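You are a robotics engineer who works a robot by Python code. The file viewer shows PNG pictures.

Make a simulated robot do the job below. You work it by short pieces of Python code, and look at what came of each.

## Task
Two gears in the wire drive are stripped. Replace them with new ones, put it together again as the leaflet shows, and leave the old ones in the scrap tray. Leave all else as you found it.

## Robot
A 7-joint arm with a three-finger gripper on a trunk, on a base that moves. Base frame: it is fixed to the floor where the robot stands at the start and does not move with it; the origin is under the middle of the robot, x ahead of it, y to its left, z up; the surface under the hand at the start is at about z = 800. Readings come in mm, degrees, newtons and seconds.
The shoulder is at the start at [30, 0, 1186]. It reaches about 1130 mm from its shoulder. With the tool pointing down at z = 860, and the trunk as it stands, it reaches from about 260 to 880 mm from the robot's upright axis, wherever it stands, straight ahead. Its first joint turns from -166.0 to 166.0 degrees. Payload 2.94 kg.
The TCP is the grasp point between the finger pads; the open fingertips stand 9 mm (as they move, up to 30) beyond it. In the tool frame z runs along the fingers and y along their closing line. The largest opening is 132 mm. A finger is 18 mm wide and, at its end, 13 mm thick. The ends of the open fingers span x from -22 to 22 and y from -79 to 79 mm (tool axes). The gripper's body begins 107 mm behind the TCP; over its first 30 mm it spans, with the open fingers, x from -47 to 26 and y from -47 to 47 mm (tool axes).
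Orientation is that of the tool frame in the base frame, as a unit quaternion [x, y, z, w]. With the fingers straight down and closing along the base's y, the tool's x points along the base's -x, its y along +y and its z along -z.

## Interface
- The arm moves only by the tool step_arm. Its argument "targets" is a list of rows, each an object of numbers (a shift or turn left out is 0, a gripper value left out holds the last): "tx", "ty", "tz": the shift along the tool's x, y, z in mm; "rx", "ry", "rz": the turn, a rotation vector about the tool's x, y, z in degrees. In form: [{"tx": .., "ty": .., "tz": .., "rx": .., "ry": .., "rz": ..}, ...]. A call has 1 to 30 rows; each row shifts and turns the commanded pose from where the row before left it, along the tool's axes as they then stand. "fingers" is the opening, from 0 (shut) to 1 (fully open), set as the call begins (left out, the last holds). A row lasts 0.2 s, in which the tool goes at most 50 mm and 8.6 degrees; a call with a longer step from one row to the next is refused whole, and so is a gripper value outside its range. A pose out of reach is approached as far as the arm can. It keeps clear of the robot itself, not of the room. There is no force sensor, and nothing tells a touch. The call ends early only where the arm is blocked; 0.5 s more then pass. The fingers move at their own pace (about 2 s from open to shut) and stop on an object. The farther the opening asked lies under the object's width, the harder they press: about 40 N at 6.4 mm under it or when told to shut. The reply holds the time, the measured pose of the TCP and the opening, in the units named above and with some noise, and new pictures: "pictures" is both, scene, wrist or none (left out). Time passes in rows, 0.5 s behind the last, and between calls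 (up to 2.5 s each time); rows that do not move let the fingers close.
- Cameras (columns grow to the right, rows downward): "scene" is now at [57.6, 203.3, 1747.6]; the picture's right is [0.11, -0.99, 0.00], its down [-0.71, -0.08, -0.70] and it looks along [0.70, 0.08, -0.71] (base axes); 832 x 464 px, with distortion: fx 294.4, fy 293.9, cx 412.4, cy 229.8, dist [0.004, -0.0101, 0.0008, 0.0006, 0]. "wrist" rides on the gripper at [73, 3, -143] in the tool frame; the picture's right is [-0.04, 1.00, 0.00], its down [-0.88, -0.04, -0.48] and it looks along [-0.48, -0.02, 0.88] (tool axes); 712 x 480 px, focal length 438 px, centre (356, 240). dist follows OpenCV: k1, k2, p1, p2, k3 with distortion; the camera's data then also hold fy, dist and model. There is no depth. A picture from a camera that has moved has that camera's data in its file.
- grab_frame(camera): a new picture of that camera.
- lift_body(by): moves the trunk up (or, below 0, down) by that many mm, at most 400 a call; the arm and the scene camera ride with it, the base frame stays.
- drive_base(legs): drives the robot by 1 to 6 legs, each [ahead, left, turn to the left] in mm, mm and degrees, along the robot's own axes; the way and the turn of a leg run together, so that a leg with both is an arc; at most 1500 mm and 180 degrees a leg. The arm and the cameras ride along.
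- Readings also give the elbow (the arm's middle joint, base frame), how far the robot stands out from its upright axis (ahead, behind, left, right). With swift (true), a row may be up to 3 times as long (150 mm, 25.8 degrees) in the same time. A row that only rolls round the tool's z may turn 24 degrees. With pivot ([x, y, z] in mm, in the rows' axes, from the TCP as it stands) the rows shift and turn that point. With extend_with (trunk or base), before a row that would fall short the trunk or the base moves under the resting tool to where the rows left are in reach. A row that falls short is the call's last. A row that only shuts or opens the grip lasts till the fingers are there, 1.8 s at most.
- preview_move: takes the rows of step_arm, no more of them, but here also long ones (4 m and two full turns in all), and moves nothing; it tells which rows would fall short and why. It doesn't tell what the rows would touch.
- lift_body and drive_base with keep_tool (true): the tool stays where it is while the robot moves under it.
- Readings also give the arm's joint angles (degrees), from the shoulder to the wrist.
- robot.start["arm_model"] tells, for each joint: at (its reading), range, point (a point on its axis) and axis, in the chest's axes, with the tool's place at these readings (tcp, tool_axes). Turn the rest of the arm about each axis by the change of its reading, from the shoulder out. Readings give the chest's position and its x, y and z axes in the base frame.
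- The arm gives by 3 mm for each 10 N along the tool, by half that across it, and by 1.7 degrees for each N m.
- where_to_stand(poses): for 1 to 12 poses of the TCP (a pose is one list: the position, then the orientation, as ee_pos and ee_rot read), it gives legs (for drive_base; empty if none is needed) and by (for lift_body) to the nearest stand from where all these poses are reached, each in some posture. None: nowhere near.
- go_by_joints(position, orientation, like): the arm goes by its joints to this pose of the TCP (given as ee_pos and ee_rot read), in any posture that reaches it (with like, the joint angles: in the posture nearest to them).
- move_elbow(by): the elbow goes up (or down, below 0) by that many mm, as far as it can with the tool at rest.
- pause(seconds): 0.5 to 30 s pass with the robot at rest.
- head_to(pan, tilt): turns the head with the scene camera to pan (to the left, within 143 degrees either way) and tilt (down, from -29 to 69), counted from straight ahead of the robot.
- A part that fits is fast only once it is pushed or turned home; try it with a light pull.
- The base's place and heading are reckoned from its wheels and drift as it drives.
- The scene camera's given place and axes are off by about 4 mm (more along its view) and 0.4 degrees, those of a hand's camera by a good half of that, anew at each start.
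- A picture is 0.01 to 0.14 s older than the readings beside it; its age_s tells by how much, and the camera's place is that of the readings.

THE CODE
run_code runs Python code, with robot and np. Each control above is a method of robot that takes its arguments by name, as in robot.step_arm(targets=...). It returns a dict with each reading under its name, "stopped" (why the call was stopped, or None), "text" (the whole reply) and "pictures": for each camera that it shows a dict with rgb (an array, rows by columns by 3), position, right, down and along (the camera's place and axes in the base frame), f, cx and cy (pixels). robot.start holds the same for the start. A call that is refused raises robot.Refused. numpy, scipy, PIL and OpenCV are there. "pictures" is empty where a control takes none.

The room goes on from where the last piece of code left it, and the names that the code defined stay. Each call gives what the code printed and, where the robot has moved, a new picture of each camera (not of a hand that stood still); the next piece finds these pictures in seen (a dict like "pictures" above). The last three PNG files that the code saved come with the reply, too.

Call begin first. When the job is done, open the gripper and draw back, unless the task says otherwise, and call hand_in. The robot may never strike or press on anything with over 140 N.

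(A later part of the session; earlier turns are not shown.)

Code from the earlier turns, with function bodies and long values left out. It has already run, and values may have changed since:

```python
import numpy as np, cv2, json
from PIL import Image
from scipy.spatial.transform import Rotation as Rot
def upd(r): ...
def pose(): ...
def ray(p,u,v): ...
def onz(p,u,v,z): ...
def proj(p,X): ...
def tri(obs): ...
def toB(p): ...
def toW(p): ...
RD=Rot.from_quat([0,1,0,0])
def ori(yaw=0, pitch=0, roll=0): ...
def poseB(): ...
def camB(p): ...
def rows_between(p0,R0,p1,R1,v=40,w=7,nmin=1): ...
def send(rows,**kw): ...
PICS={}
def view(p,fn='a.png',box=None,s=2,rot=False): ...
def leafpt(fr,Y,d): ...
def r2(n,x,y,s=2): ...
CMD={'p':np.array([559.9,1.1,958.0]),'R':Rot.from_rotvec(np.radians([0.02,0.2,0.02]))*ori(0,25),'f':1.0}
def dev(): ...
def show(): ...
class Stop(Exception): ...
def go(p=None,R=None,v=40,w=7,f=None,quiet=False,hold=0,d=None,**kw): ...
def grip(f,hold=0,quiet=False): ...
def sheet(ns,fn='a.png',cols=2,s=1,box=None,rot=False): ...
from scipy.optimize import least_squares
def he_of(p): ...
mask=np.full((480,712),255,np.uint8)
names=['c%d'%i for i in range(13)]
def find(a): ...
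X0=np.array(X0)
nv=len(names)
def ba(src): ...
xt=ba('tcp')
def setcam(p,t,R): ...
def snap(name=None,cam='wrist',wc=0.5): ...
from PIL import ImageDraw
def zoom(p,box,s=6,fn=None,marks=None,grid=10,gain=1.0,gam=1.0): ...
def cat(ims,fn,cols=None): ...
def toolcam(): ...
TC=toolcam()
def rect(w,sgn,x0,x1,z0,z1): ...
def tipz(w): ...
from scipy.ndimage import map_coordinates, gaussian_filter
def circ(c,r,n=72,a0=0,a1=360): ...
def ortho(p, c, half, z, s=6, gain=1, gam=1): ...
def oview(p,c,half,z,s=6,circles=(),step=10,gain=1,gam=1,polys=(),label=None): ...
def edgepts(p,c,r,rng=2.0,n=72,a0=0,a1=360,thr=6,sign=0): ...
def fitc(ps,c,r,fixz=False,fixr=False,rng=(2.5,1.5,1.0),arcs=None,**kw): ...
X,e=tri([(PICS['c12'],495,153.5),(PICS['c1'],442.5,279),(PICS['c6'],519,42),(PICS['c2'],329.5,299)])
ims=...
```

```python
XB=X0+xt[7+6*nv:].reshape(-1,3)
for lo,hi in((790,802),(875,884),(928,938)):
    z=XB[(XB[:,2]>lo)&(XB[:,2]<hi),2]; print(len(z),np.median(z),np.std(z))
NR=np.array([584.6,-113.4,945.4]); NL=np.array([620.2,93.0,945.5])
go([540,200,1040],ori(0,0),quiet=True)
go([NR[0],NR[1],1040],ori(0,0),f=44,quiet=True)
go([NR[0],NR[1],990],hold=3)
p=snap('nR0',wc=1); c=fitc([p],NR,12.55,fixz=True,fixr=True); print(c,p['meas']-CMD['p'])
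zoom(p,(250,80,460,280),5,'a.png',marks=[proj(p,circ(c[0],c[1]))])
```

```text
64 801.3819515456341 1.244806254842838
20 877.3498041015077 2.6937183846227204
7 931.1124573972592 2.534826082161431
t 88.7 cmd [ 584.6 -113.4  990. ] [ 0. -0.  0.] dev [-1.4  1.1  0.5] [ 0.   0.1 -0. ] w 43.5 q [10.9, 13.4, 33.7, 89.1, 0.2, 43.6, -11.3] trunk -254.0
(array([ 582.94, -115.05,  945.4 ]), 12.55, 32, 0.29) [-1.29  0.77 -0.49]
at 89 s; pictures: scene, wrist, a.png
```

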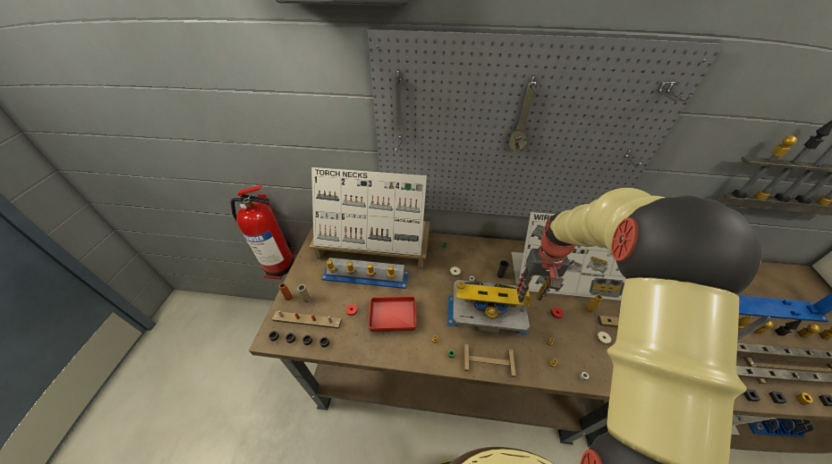

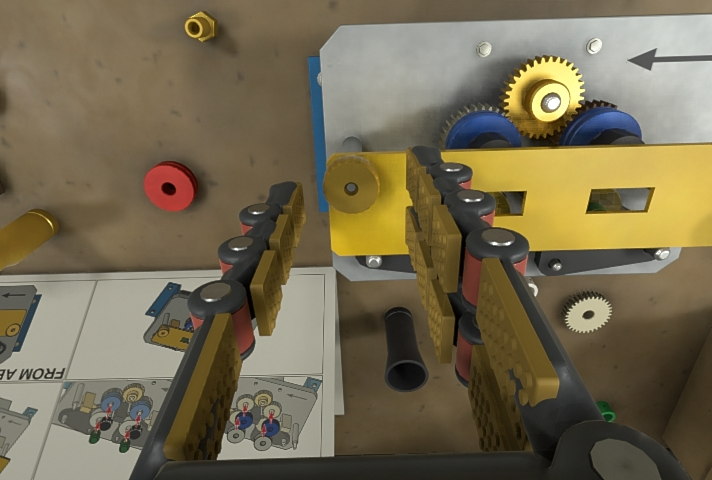

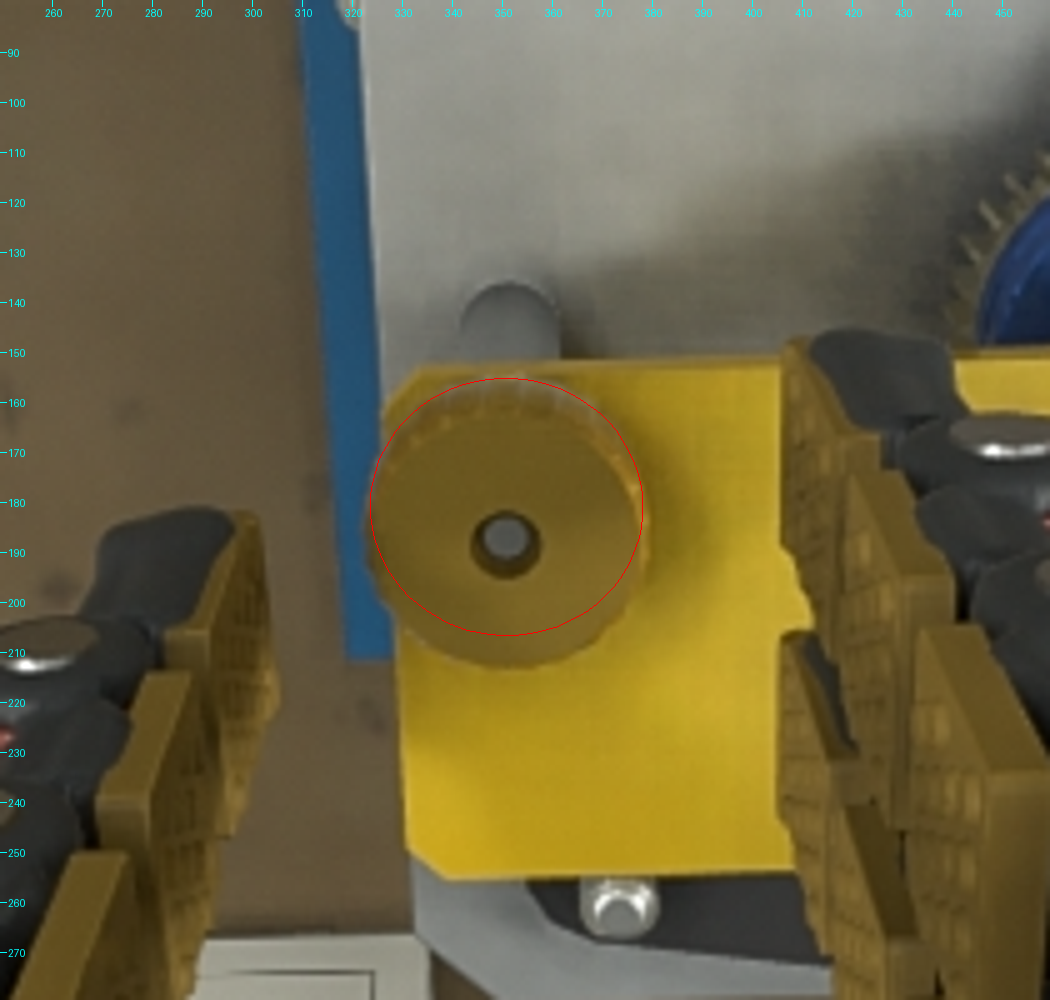

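```python
print(np.sort(XB[:,2]).round(1)[:140:4])
print(onz(p,350.6,188.3,945.4)); print(fitc([p],onz(p,350.6,188.3,945.4),3.3,fixz=True,rng=(0.8,0.6),sign=1))
def corners(ns,X,win=3):
    obs=[]
    for n in ns:
        q=PICS[n]; uv=proj(q,X)[0]
        if not(6<uv[0]<705 and 6<uv[1]<473) or mask[int(uv[1]),int(uv[0])]==0: continue
        g=cv2.cvtColor(q['rgb'],cv2.COLOR_RGB2GRAY)
        k=cv2.cornerSubPix(g,np.array([[uv]],np.float32),(win,win),(-1,-1),(3,30,0.01))[0,0]
        obs.append((q,float(k[0]),float(k[1])))
    return tri(obs)
for X in ([595.8,37,932],[609.3,5.5,932],[594.8,-57,932],[608.7,-26.2,932]): print(corners(names,X))
cat([oview(PICS[n],(603,-10),(45,130),932.5,5,label=n) for n in ('c12','c4')],'a.png',1)
```

```text
[783.5 794.5 799.1 800.6 800.9 801.1 801.2 801.2 801.3 801.4 801.5 801.6 801.7 801.7 801.8 801.8 801.9 802.  802.2 802.3 802.5 803.3 804.1 804.7
 805.6 807.2 808.2 808.8 810.9 811.2 811.7 812.6 814.1 816.  816.5]
[ 586.2  -115.32  945.4 ]
(array([ 586.32, -115.28,  945.4 ]), 3.32, 72, 0.05)
(array([596.46,  37.41, 931.57]), [0.05, 0.09, 0.15, 0.24, 0.38, 0.18, 0.04, 0.18, 0.22, 0.11, 0.17, 0.23, 0.29])
(array([609.4 ,   5.88, 931.49]), [0.25, 0.11, 0.2, 0.24, 0.18, 0.25, 0.25, 0.42, 0.06, 0.27, 0.24, 0.05, 0.14])
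(array([594.74, -57.46, 931.7 ]), [0.22, 0.18, 0.15, 0.05, 0.13, 0.22, 0.06, 0.2, 0.04, 0.29, 0.36, 0.11, 0.31])
(array([608.84, -26.49, 931.54]), [0.11, 0.21, 0.14, 0.07, 0.08, 0.09, 0.25, 0.1, 0.14, 0.22, 0.19, 0.13, 0.2])
at 89 s; pictures: a.png
```

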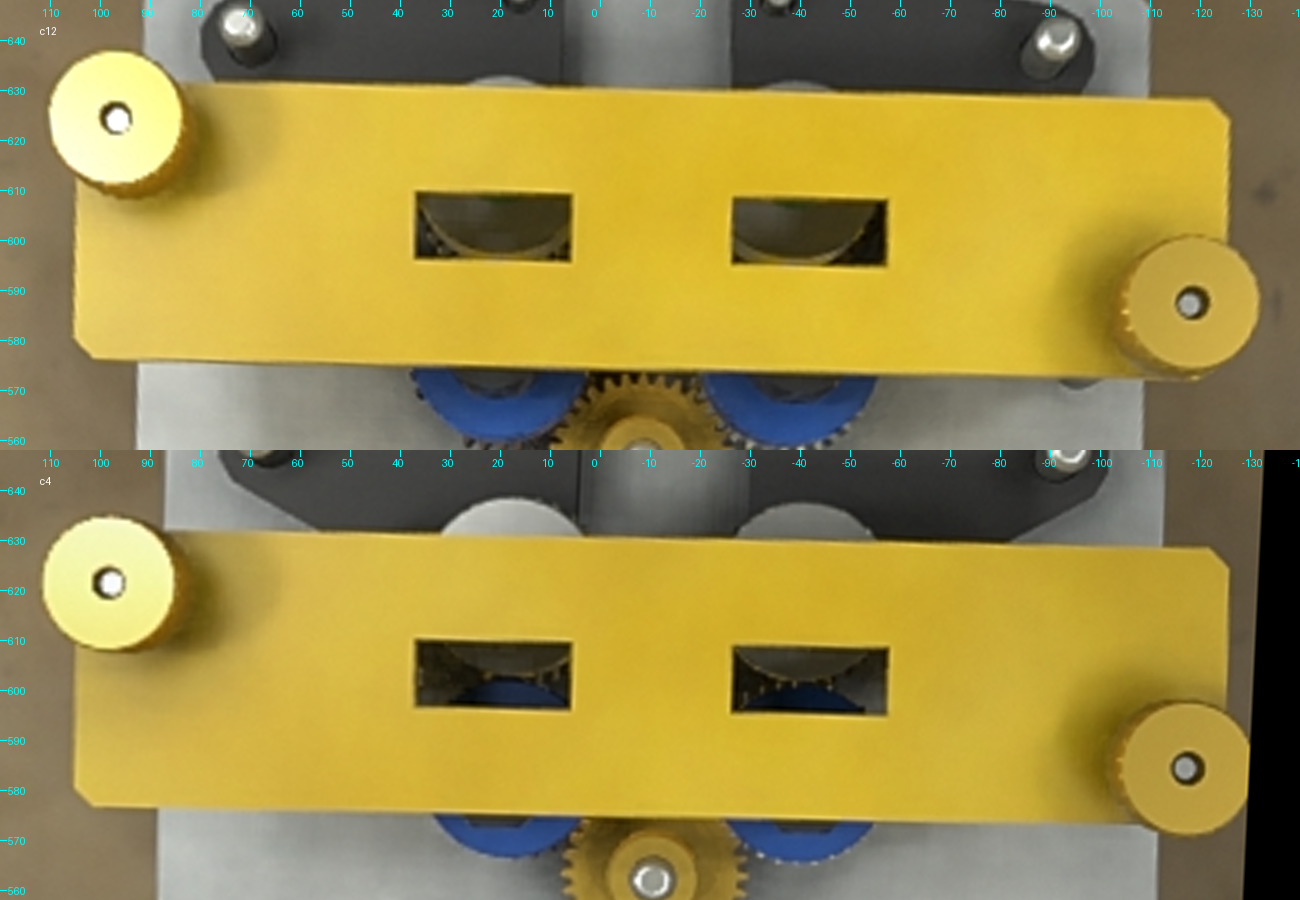

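```python
def hole(p,c,r=3.3,sign=1,rng=(2.0,1.0,0.6),**kw):
    return fitc([p],c,r,fixz=True,rng=rng,sign=sign,**kw)
go([586.3,-115.3,965],v=8,hold=2)
p=snap('nR1',wc=1); c=hole(p,[586.3,-115.3,945.4]); print(c)
i1=zoom(p,(270,120,440,270),4,marks=[proj(p,circ(c[0],c[1]))])
go([c[0][0],c[0][1],965],hold=1)
grip(21,hold=4)
p=snap('nR2',wc=1); c=hole(p,c[0]); print(c)
i2=zoom(p,(270,120,440,270),4,marks=[proj(p,circ(c[0],c[1]))])
go(d=[0,0,4],v=2,hold=2)
p=snap('nR3',wc=1)
i3=zoom(p,(270,120,440,270),4)
cat([i1,i2,i3],'a.png',2)
```

```text
t 90.0 cmd [ 586.3 -115.3  965. ] [ 0. -0.  0.] dev [ 0.6 -0.8 -0.8] [ 0.  0. -0.] w 43.5 q [11.2, 15.6, 34.7, 88.2, 0.2, 41.3, -11.7] trunk -254.0
(array([ 584.87, -113.26,  945.4 ]), 3.35, 72, 0.05)
t 90.5 cmd [ 584.9 -113.3  965. ] [ 0. -0.  0.] dev [ 1.3 -1.2  0.2] [ 0.  0. -0.] w 43.5 q [11.0, 15.4, 34.7, 88.4, 0.2, 41.2, -11.5] trunk -254.0
t 92.5 cmd [ 584.9 -113.3  965. ] [ 0. -0.  0.] dev [ 0.8 -0.1 -0.5] [-0.1  0.1 -0.1] w 26.1 q [11.0, 15.4, 34.7, 88.4, 0.1, 41.2, -11.3] trunk -254.0
(array([ 584.52, -112.89,  945.4 ]), 3.35, 72, 0.05)
t 93.4 cmd [ 584.9 -113.3  969. ] [ 0. -0.  0.] dev [ 0.8 -0.1 -4.5] [-0.1  0.1 -0.1] w 26.1 q [11.0, 15.2, 34.8, 88.6, 0.1, 41.2, -11.3] trunk -254.0
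at 93 s; pictures: scene, wrist, a.png
```

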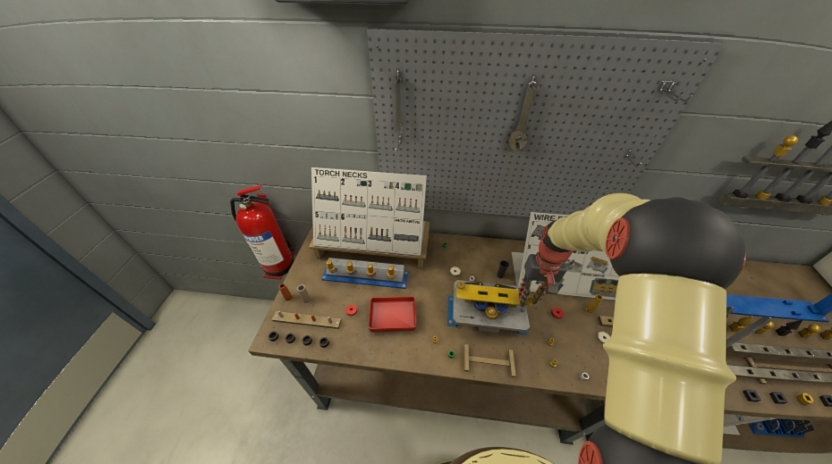

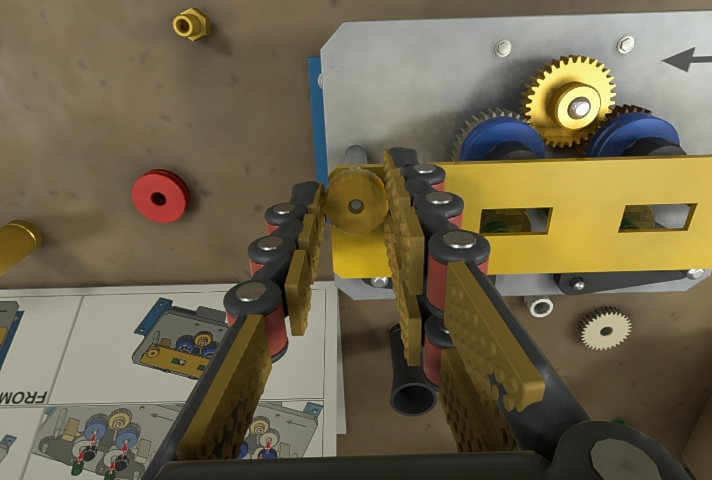

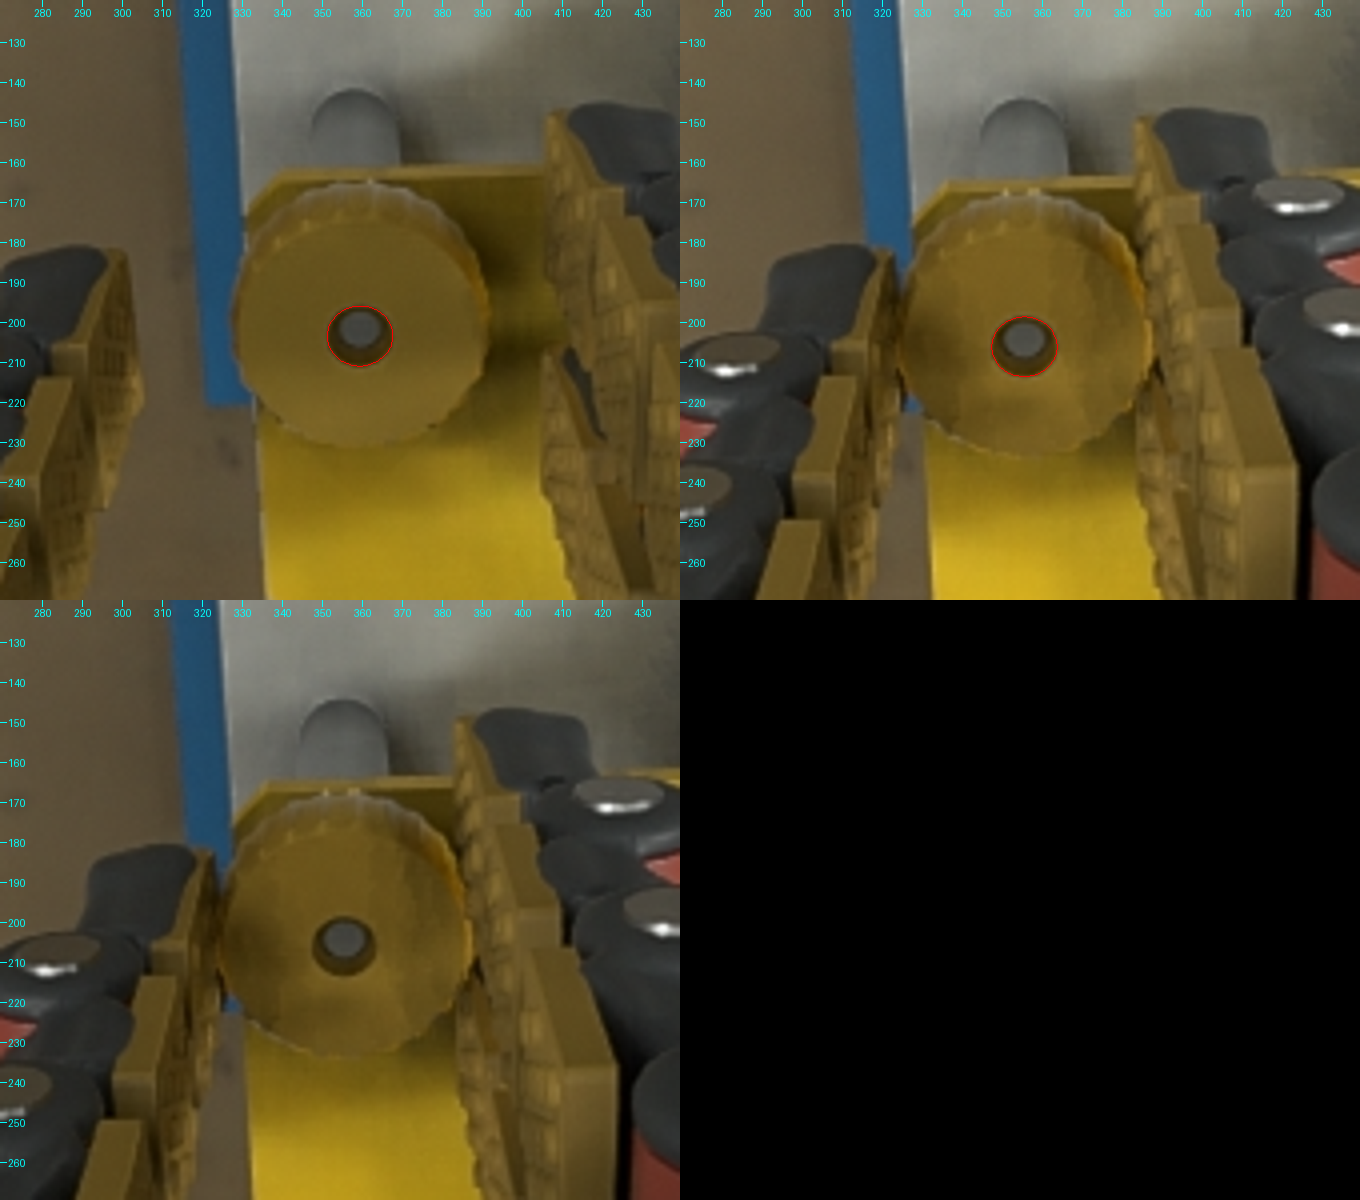

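```python
go([584.7,-113.1,966],hold=1)
ims=[]
for y in (20,60):
    go(R=ori(y,0),w=7,hold=2)
    p=snap('nRt%d'%y,wc=1); ims.append(zoom(p,(270,120,440,270),4,gam=0.8))
cat(ims,'a.png')
```

```text
t 93.9 cmd [ 584.7 -113.1  966. ] [ 0. -0.  0.] dev [ 0.9 -0.2 -1.5] [-0.1  0.1 -0.1] w 26.1 q [11.0, 15.3, 34.8, 88.5, 0.0, 41.1, -11.2] trunk -254.0
t 95.0 cmd [ 584.7 -113.1  966. ] [20. -0.  0.] dev [ 0.9  0.1 -1.4] [-0.  -0.1 -0.1] w 26.1 q [11.1, 15.1, 34.8, 88.7, 0.3, 40.9, -31.3] trunk -254.0
t 97.2 cmd [ 584.7 -113.1  966. ] [60. -0.  0.] dev [-0.  -0.1 -2.1] [ 0.1 -0.1 -0.1] w 26.1 q [11.0, 15.2, 34.8, 88.7, 0.4, 40.9, -71.6] trunk -254.0
at 97 s; pictures: scene, wrist, a.png
```

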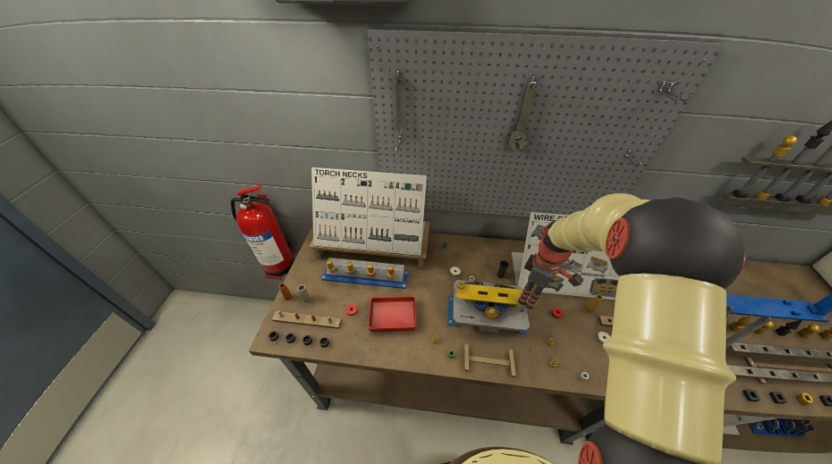

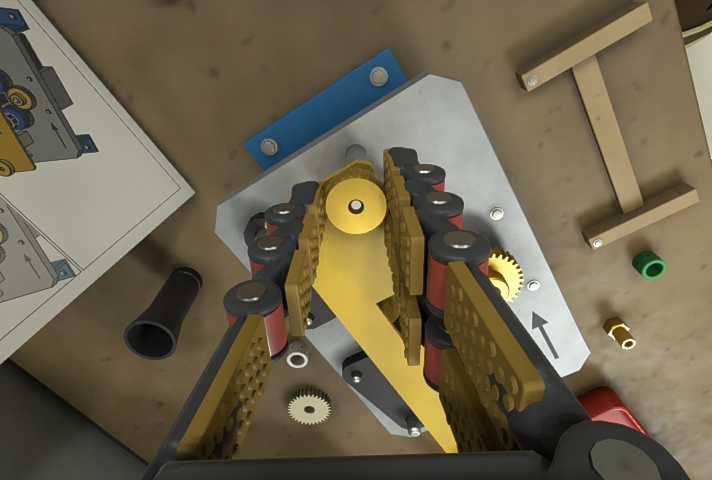

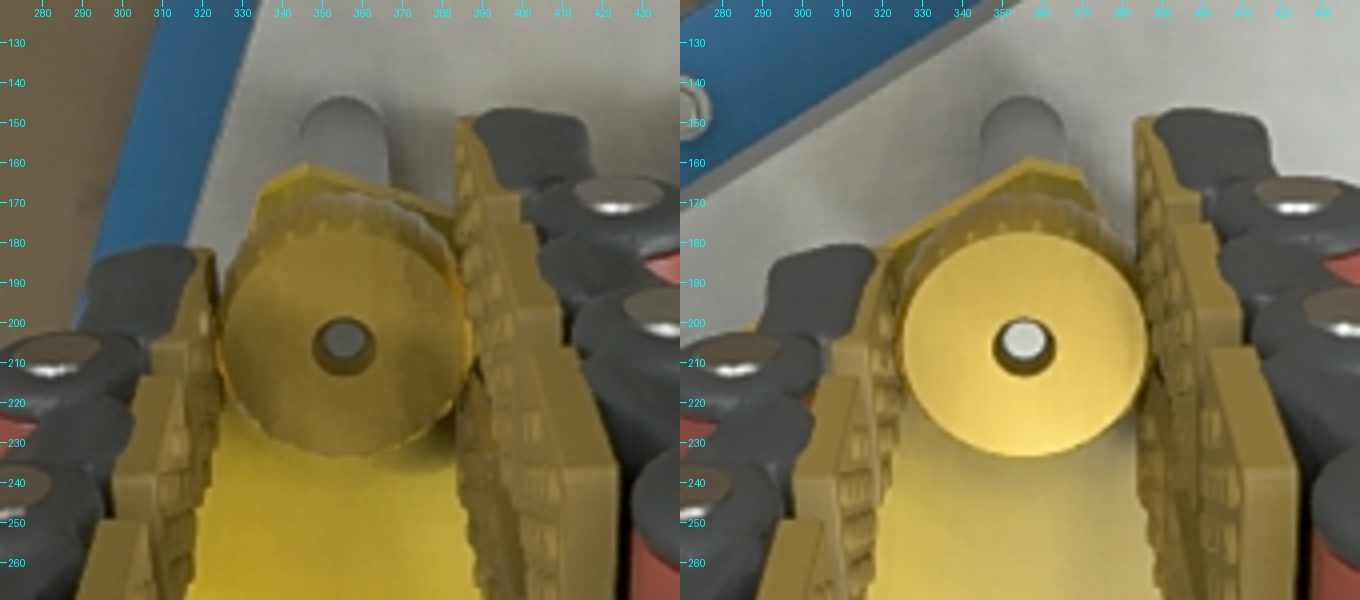

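```python
def yaw_now():
    return CMD.get('yaw',(CMD['R']*RD.inv()).as_euler('ZYX',degrees=True)[0])
def turn(dy,dz=0,step=15,hold=1,quiet=False):
    n=int(np.ceil(abs(dy)/step))
    if dz: n=int(np.ceil(abs(dy)/8))
    rows=[dict(rz=-dy/n,tz=-dz/n) for _ in range(n)]+[{'tx':0}]*hold
    r=send(rows)
    CMD['p']=CMD['p']+CMD['R'].apply([0,0,-dz]); CMD['R']=CMD['R']*Rot.from_rotvec([0,0,-np.radians(dy)])
    if r['stopped']:
        CMD['p'],CMD['R']=poseB(); print(r['text']); raise Stop(r['stopped'])
    if not quiet: show()
BOX=(290,140,420,260)
turn(90,0.5)
p=snap(wc=1); i1=zoom(p,BOX,5,gam=0.8)
go(d=[0,0,3],v=2,hold=2)
p=snap(wc=1); i2=zoom(p,BOX,5,gam=0.8)
cat([i1,i2],'a.png')
```

```text
t 100.0 cmd [ 584.7 -113.1  966.5] [150.  -0.   0.] dev [-1.5  0.3 -2.3] [0.2 0.3 0. ] w 25.9 q [11.0, 15.3, 34.7, 88.6, 0.3, 41.5, -161.5] trunk -254.0
t 100.8 cmd [ 584.7 -113.1  969.5] [150.  -0.   0.] dev [-1.7  0.2 -5.3] [0.2 0.2 0. ] w 25.9 q [11.0, 14.8, 34.8, 89.0, 0.4, 41.1, -161.7] trunk -254.0
at 101 s; pictures: scene, wrist, a.png
```

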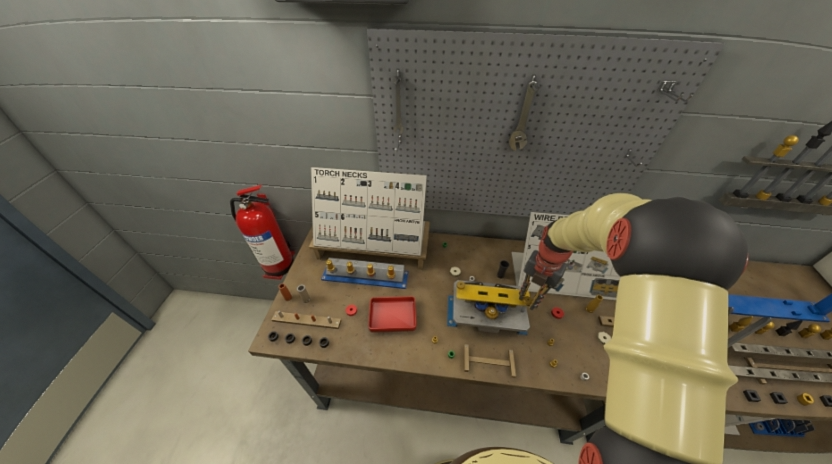

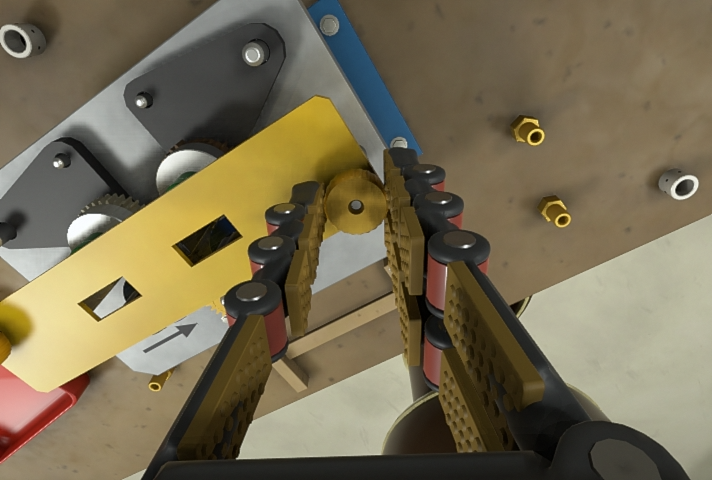

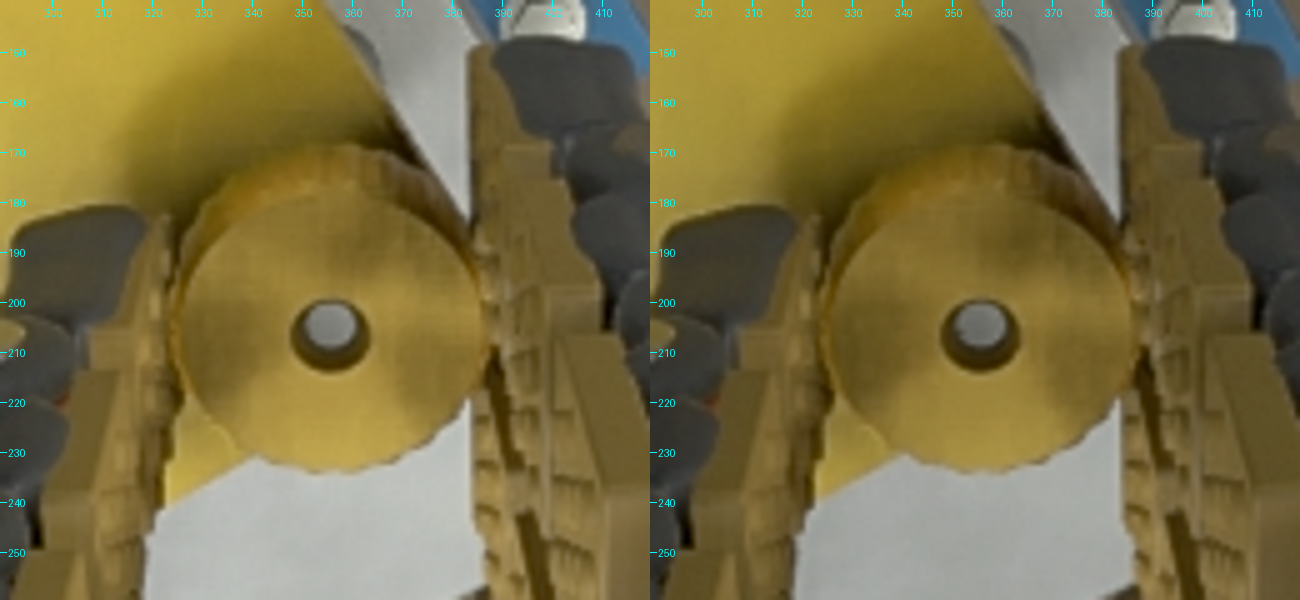

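```python
def tpos(p,u,v,zt):
    o,d=ray(TC,u,v); return o+d*(zt-o[2])/d[2]
def pinoff(p):
    q=dict(p); q.pop('sm',None); setcam(q,np.zeros(3),ori(0,0))
    c,r,n,e=fitc([q],[0,0,-19.6],3.3,fixz=True,rng=(1.2,0.8,0.6),sign=1)
    a=ortho(q,c,4,c[2],10).astype(float); m=(a[...,2]/(a[...,0]+1)>0.75)
    ii,jj=np.nonzero(m); return c[:2].round(2), (4-(ii.mean()+.5)/10).round(2),(4-(jj.mean()+.5)/10).round(2), round(np.sqrt(m.sum()/np.pi)/10,2)
print('start',pinoff(PICS['nR2']),pinoff(PICS['nRt20']),pinoff(PICS['nRt60']),'now',pinoff(p))
go([584.7,-113.1,965.3],hold=1,quiet=True)
grip(38,quiet=True)
turn(-300,step=22)
grip(21,hold=2)
p=snap(wc=1); print(pinoff(p)); i1=zoom(p,BOX,5,gam=0.8)
turn(300,1.5)
p=snap(wc=1); print(pinoff(p)); i2=zoom(p,BOX,5,gam=0.8)
cat([i1,i2],'a.png')
```

```text
start (array([-0.32,  0.37]), np.float64(-0.75), np.float64(0.04), np.float64(1.82)) (array([-0.26,  0.36]), np.float64(-0.77), np.float64(0.07), np.float64(1.77)) (array([-0.28,  0.36]), np.float64(-0.71), np.float64(0.03), np.float64(2.12)) now (array([-0.14,  0.39]), np.float64(-0.87), np.float64(0.09), np.float64(1.93))
t 106.5 cmd [ 584.7 -113.1  965.3] [-150.   -0.    0.] dev [-0.9 -0.2 -0.5] [ 0.1  0.  -0.2] w 37.5 q [11.0, 15.3, 34.4, 89.0, 0.4, 41.0, 138.7] trunk -254.0
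t 107.9 cmd [ 584.7 -113.1  965.3] [-150.   -0.    0.] dev [-0.2  0.4 -0.3] [ 0.  -0.1 -0.2] w 25.7 q [11.0, 15.5, 34.3, 88.8, 0.3, 41.1, 138.6] trunk -254.0
(array([0.63, 0.22]), np.float64(-0.74), np.float64(-0.0), np.float64(2.1))
t 116.2 cmd [ 584.7 -113.1  966.8] [150.  -0.   0.] dev [-0.3 -0.3 -1.1] [ 0.1 -0.2 -0.2] w 25.7 q [11.0, 15.4, 34.2, 89.0, 0.2, 41.0, -161.1] trunk -254.0
(array([0.69, 0.22]), np.float64(-1.15), np.float64(0.09), np.float64(1.79))
at 116 s; pictures: scene, wrist, a.png
```

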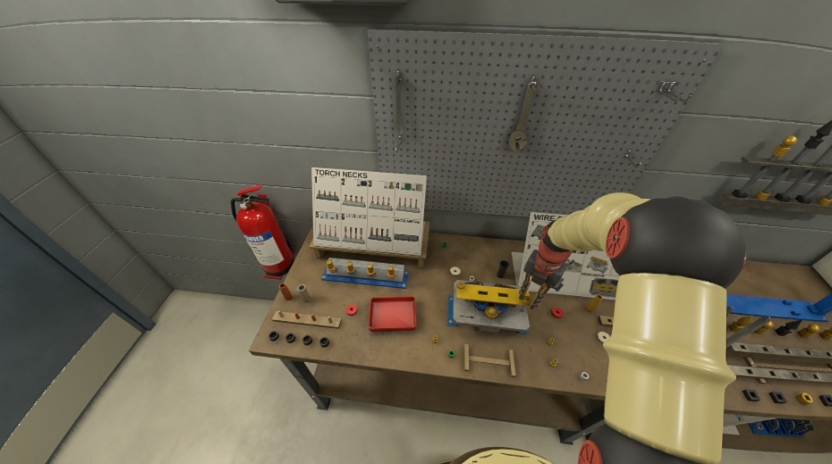

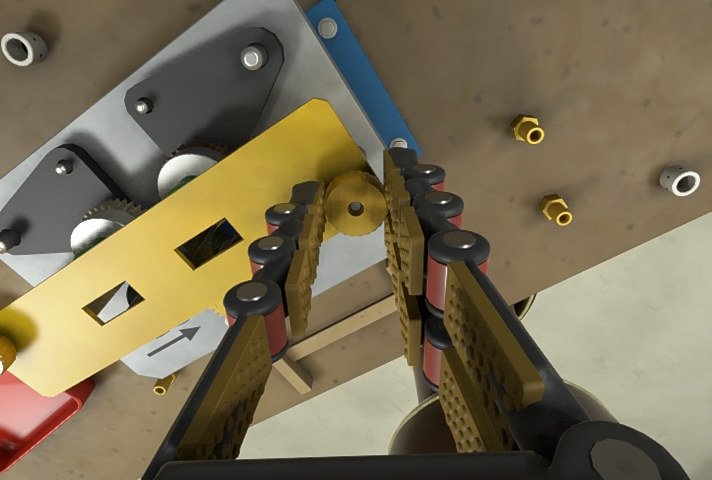

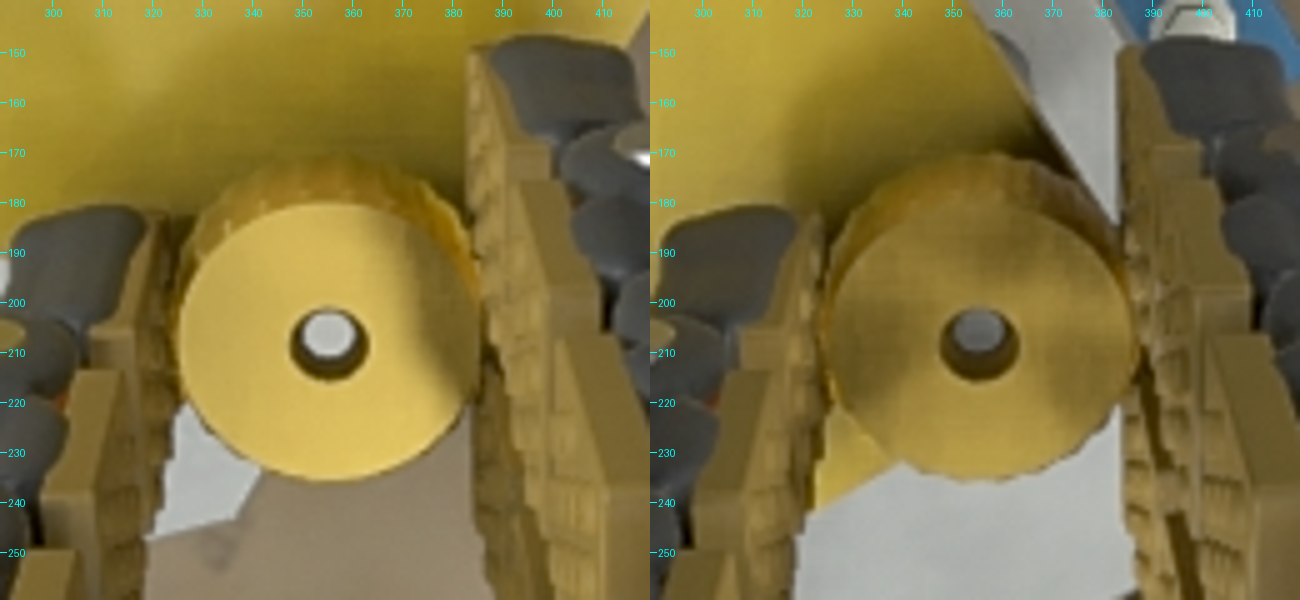

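```python
go(d=[0,0,4],v=2,hold=2)
p=snap(wc=1); zoom(p,BOX,5,'a.png',gam=0.8)
```

```text
t 117.0 cmd [ 584.7 -113.1  970.8] [150.  -0.   0.] dev [-0.3 -0.3 -5.1] [0.2 0.1 0. ] w 25.7 q [10.9, 15.2, 34.3, 89.2, 0.1, 41.0, -161.2] trunk -254.0
at 117 s; pictures: scene, wrist, a.png
```

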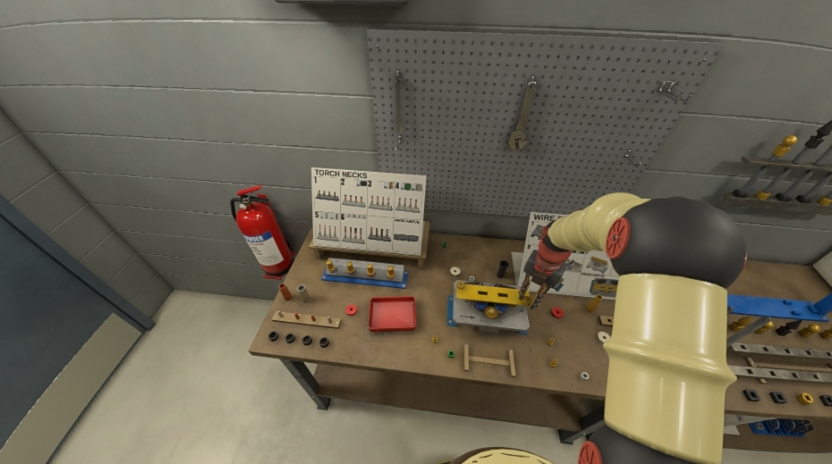

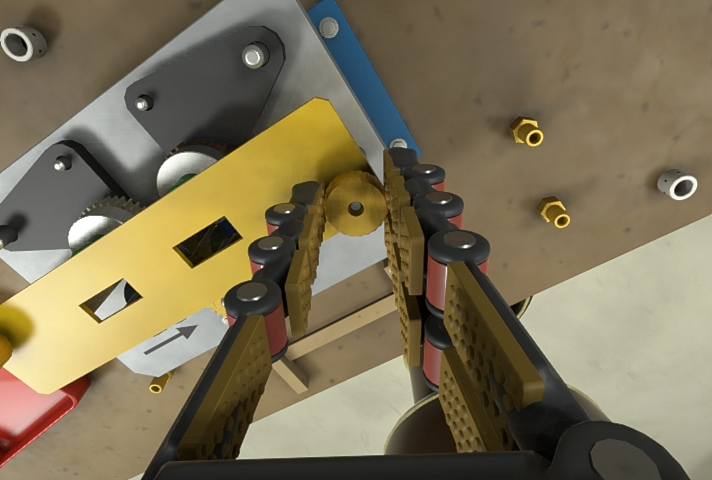

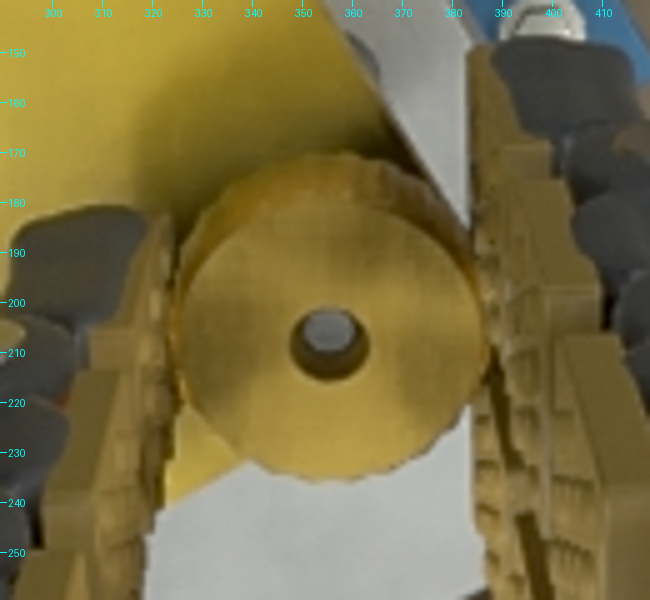

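```python
def pulltest(h=4,back=True):
    z0=poseB()[0][2]
    go(d=[0,0,h],v=2,hold=2,quiet=True); z1=poseB()[0][2]
    free=(z1-z0)>h/2
    if back and not free: go(d=[0,0,-h],hold=1,quiet=True)
    return free,round(z1-z0,1)
go(d=[0,0,-4],hold=1,quiet=True)
totR=450; ims=[]
for k in range(4):
    go([584.7,-113.1,965+totR/360],quiet=True)
    grip(38,quiet=True); turn(-300,step=22,quiet=True); grip(21,hold=2,quiet=True)
    go(d=[0,0,0.8],quiet=True)
    turn(300,0.85); totR+=300
    fr=pulltest(); p=snap(wc=1); ims.append(zoom(p,BOX,4,gam=0.8)); print(totR,fr)
    if fr[0]: break
cat(ims,'a.png',2)
```

```text
t 132.4 cmd [ 584.7 -113.1  967.9] [150.  -0.   0.] dev [-0.1 -0.6 -3.6] [ 0.2  0.1 -0.2] w 25.4 q [11.1, 15.6, 34.1, 89.0, 0.4, 41.1, -161.3] trunk -254.0
750 (np.False_, np.float64(0.0))
t 148.7 cmd [ 584.7 -113.1  968.7] [150.  -0.   0.] dev [ 0.7 -1.3 -4.3] [-0.  -0.  -0.7] w 25.7 q [10.9, 15.7, 34.0, 89.2, 0.0, 40.9, -160.4] trunk -254.0
1050 (np.False_, np.float64(0.0))
t 165.2 cmd [ 584.7 -113.1  969.6] [150.  -0.   0.] dev [-0.8 -0.7 -4. ] [-0.2  0.2 -0.6] w 25.8 q [10.9, 15.6, 34.0, 89.1, 0.0, 41.0, -160.6] trunk -254.0
1350 (np.True_, np.float64(3.7))
at 166 s; pictures: scene, wrist, a.png
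```

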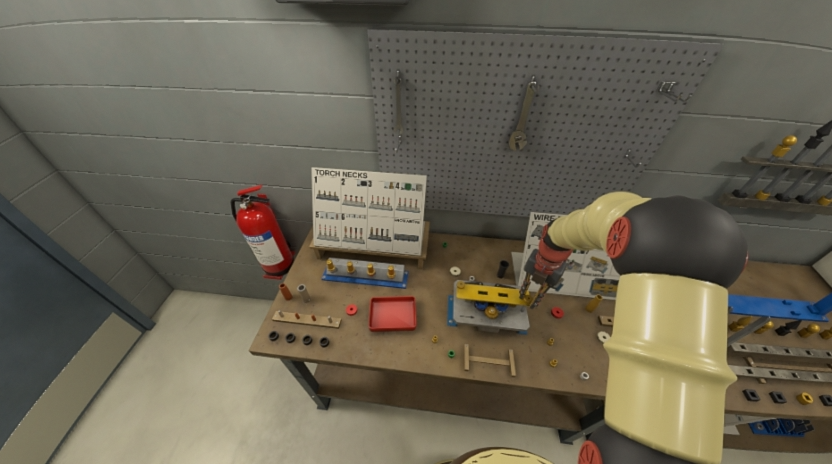

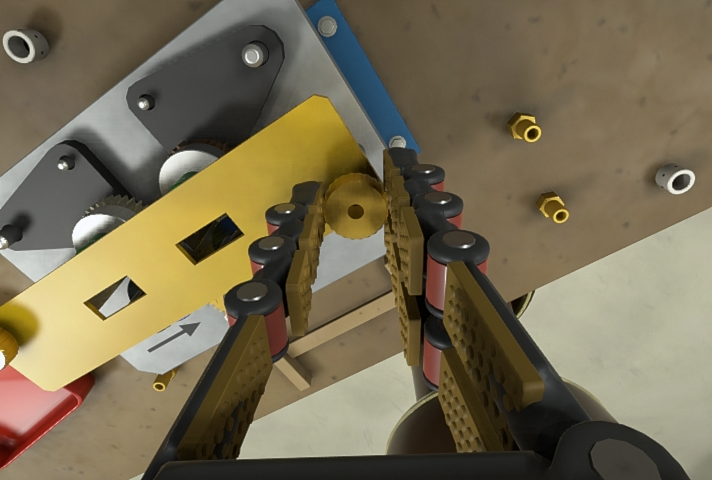

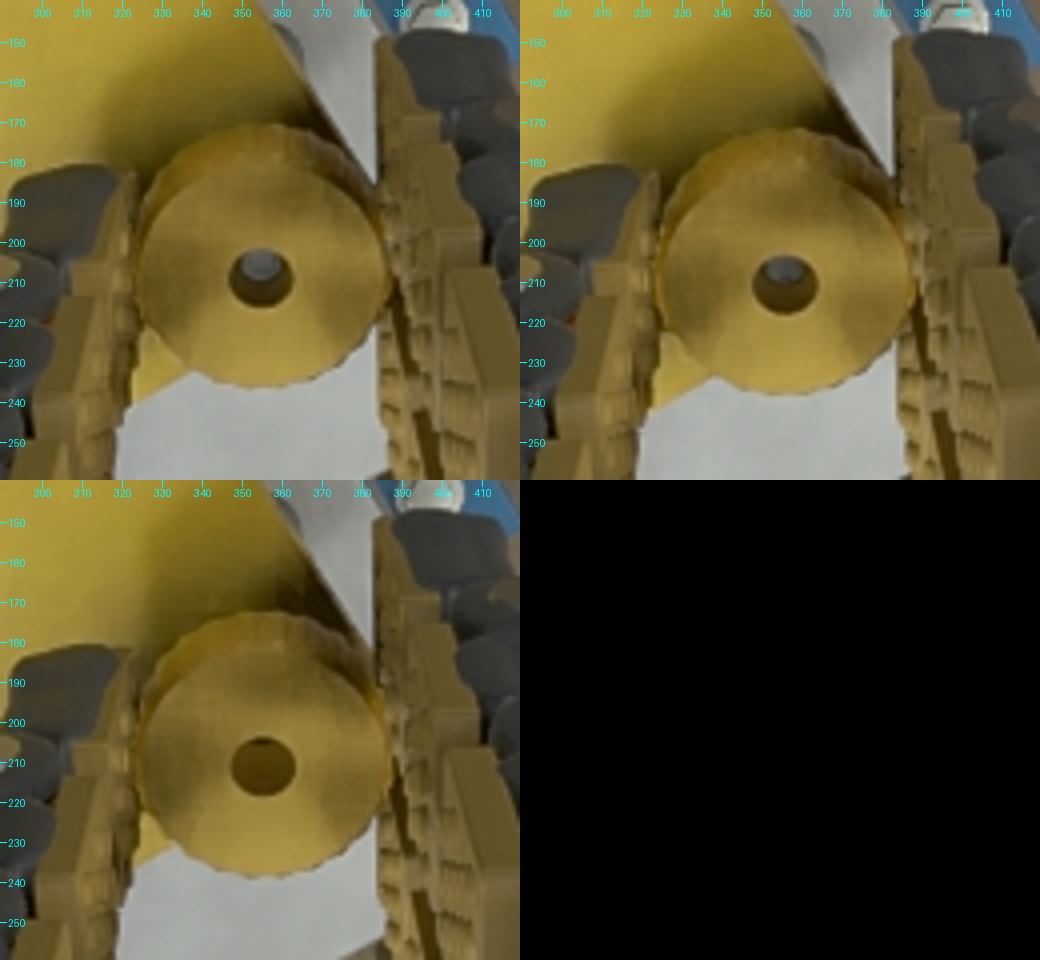

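```python
go(d=[0,0,14],v=4,hold=1)
go(d=[0,0,30],hold=2)
turn(-150,step=20)
p=snap('nRheld',wc=0); print(p['meas']-CMD['p'])
def inhand(p):
    q=dict(p); q.pop('sm',None); setcam(q,np.zeros(3),ori(0,0)); return q
q=inhand(p)
print(fitc([q],[2,0,-19.6],3.3,fixz=True,rng=(1.5,0.8,0.6),sign=1))
print(fitc([q],[2,0,-19.6],12.55,fixz=True,rng=(1.0,0.8,0.6)))
zoom(p,BOX,6,'a.png',gam=0.8)
```

```text
t 167.4 cmd [ 584.7 -113.1  987.6] [150.  -0.   0.] dev [-0.4 -1.  -4.4] [-0.2  0.2 -0.7] w 25.8 q [10.9, 14.4, 33.2, 89.4, 0.0, 42.8, -160.5] trunk -254.0
t 168.4 cmd [ 584.7 -113.1 1017.6] [150.  -0.   0.] dev [-1.8 -0.3 -7.6] [-0.1  0.3 -0.7] w 25.8 q [10.9, 12.5, 31.9, 89.7, 0.0, 45.7, -160.5] trunk -254.0
t 170.5 cmd [ 584.7 -113.1 1017.6] [-0. -0.  0.] dev [ 0.9 -1.6 -4.2] [ 0.   0.1 -0.8] w 25.8 q [11.0, 12.7, 31.6, 89.5, 0.1, 46.2, -10.5] trunk -254.0
[ 0.68 -0.89 -3.82]
(array([  2.03,   0.13, -19.6 ]), 3.36, 63, 0.05)
(array([  2.09,   0.2 , -19.6 ]), 12.81, 52, 0.13)
at 170 s; pictures: scene, wrist, a.png
```

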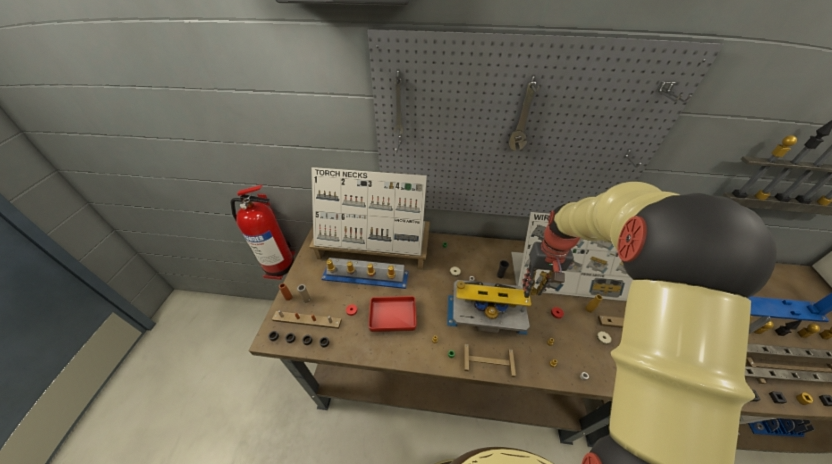

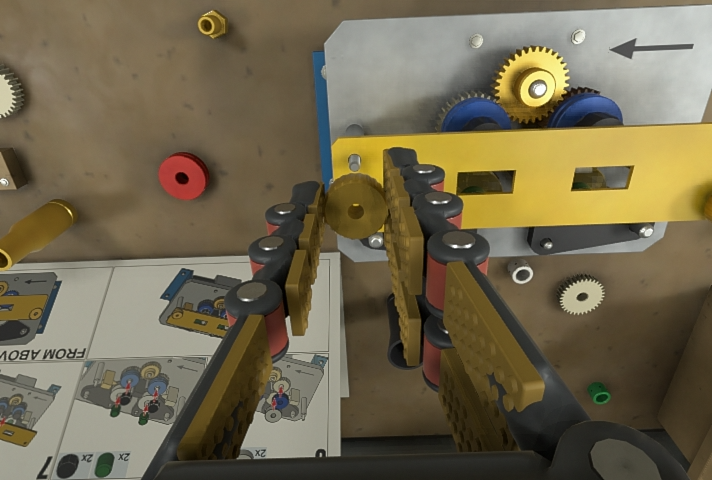

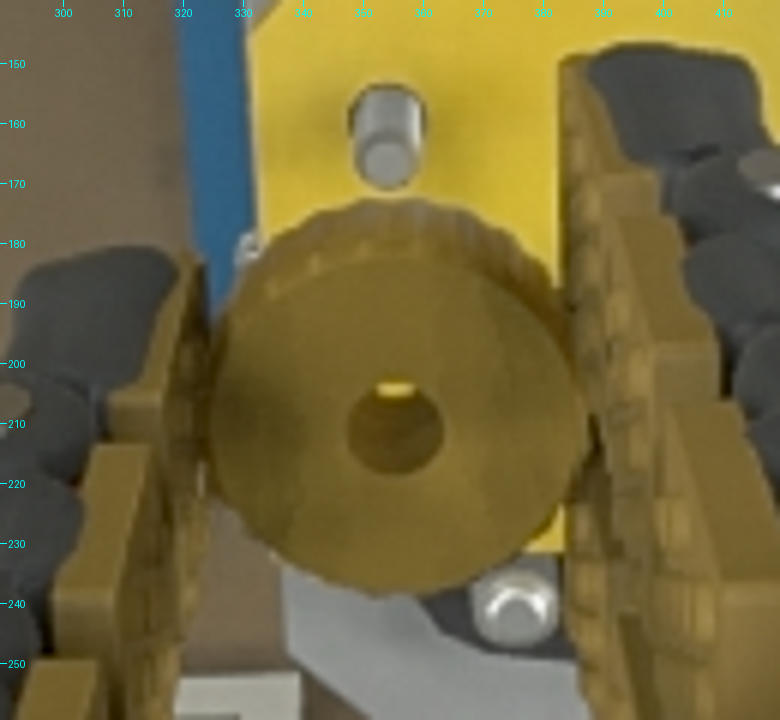

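```python
def sync(k=0.6,kr=0.7,quiet=True):
    p=snap(wc=0); d=p['meas']-CMD['p']; a=(p['T'][1]*CMD['R'].inv()).as_rotvec()
    CMD['p']=CMD['p']+k*d; CMD['R']=Rot.from_rotvec(kr*a)*CMD['R']
    if not quiet: print('sync',d.round(1),np.degrees(a).round(2))
    return p
def gs(p=None,R=None,k=0.5,**kw):
    # go, resync in free air, and go again
    p=CMD['p'].copy() if p is None else np.array(p,float); R=CMD['R'] if R is None else R
    kw.setdefault('hold',2); q=kw.pop('quiet',False)
    go(p,R,quiet=True,**kw); sync(k,quiet=q); return go(p,R,hold=1,quiet=q)
sync(0.9,0.9)
ZT=801.5
gs([470,-340,1000],ori(0,0))
gs([470,-340,860],ori(0,0))
p=snap('pk0')
```

```text
sync [-4.1 -2.1  0. ] [ 0.06 -0.09 -0.04]
t 174.1 cmd [ 470. -340. 1000.] [ 0. -0.  0.] dev [-1.  -1.  -1.3] [ 0.1 -0.  -0. ] w 25.8 q [37.3, 11.8, 32.9, 91.4, 0.2, 43.6, -37.6] trunk -254.0
sync [ 0.5  2.2 -0.3] [0.07 0.   0.  ]
t 176.2 cmd [ 470. -340.  860.] [ 0. -0.  0.] dev [0.3 2.6 0.1] [ 0.1 -0.  -0. ] w 25.8 q [36.9, 22.8, 39.0, 87.6, 0.3, 30.3, -37.4] trunk -254.0
at 176 s; pictures: scene, wrist
```

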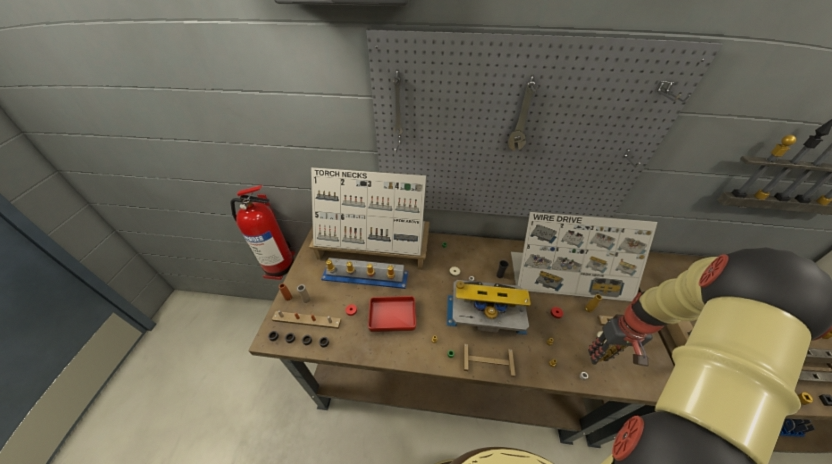

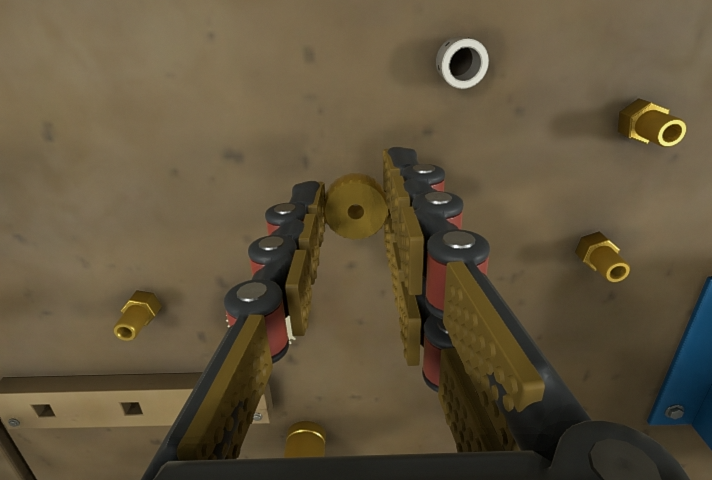

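```python
go([470,-340,838],v=8,hold=2)
go([470,-340,831.5],v=2,hold=2)
p1=snap('pk1',wc=0); print(p1['meas'])
grip(40,hold=1)
p2=snap('pk2',wc=0)
go(d=[0,0,35],v=10,hold=2); p3=snap('pk3',wc=0)
cat([zoom(x,(270,120,440,270),4,gam=0.8) for x in (p1,p2,p3)],'a.png',2)
```

```text
t 177.3 cmd [ 470. -340.  838.] [ 0. -0.  0.] dev [ 0.7  2.1 -1.8] [ 0.1 -0.  -0. ] w 25.8 q [37.0, 24.9, 39.9, 86.6, 0.3, 28.2, -37.5] trunk -254.0
t 178.6 cmd [ 470.  -340.   831.5] [ 0. -0.  0.] dev [-0.6  1.2 -0.9] [ 0.1 -0.  -0. ] w 25.8 q [37.0, 25.6, 40.1, 86.2, 0.3, 27.8, -37.5] trunk -254.0
[ 469.72 -338.92  830.13]
t 179.8 cmd [ 470.  -340.   831.5] [ 0. -0.  0.] dev [-0.7  1.1 -0.7] [ 0.1  0.1 -0. ] w 39.8 q [37.0, 25.7, 40.0, 86.2, 0.4, 27.9, -37.6] trunk -254.0
t 181.1 cmd [ 470.  -340.   866.5] [ 0. -0.  0.] dev [-0.5  0.5 -1. ] [ 0.1  0.1 -0. ] w 39.8 q [37.1, 22.3, 38.7, 87.8, 0.3, 30.9, -37.6] trunk -254.0
at 181 s; pictures: scene, wrist, a.png
```

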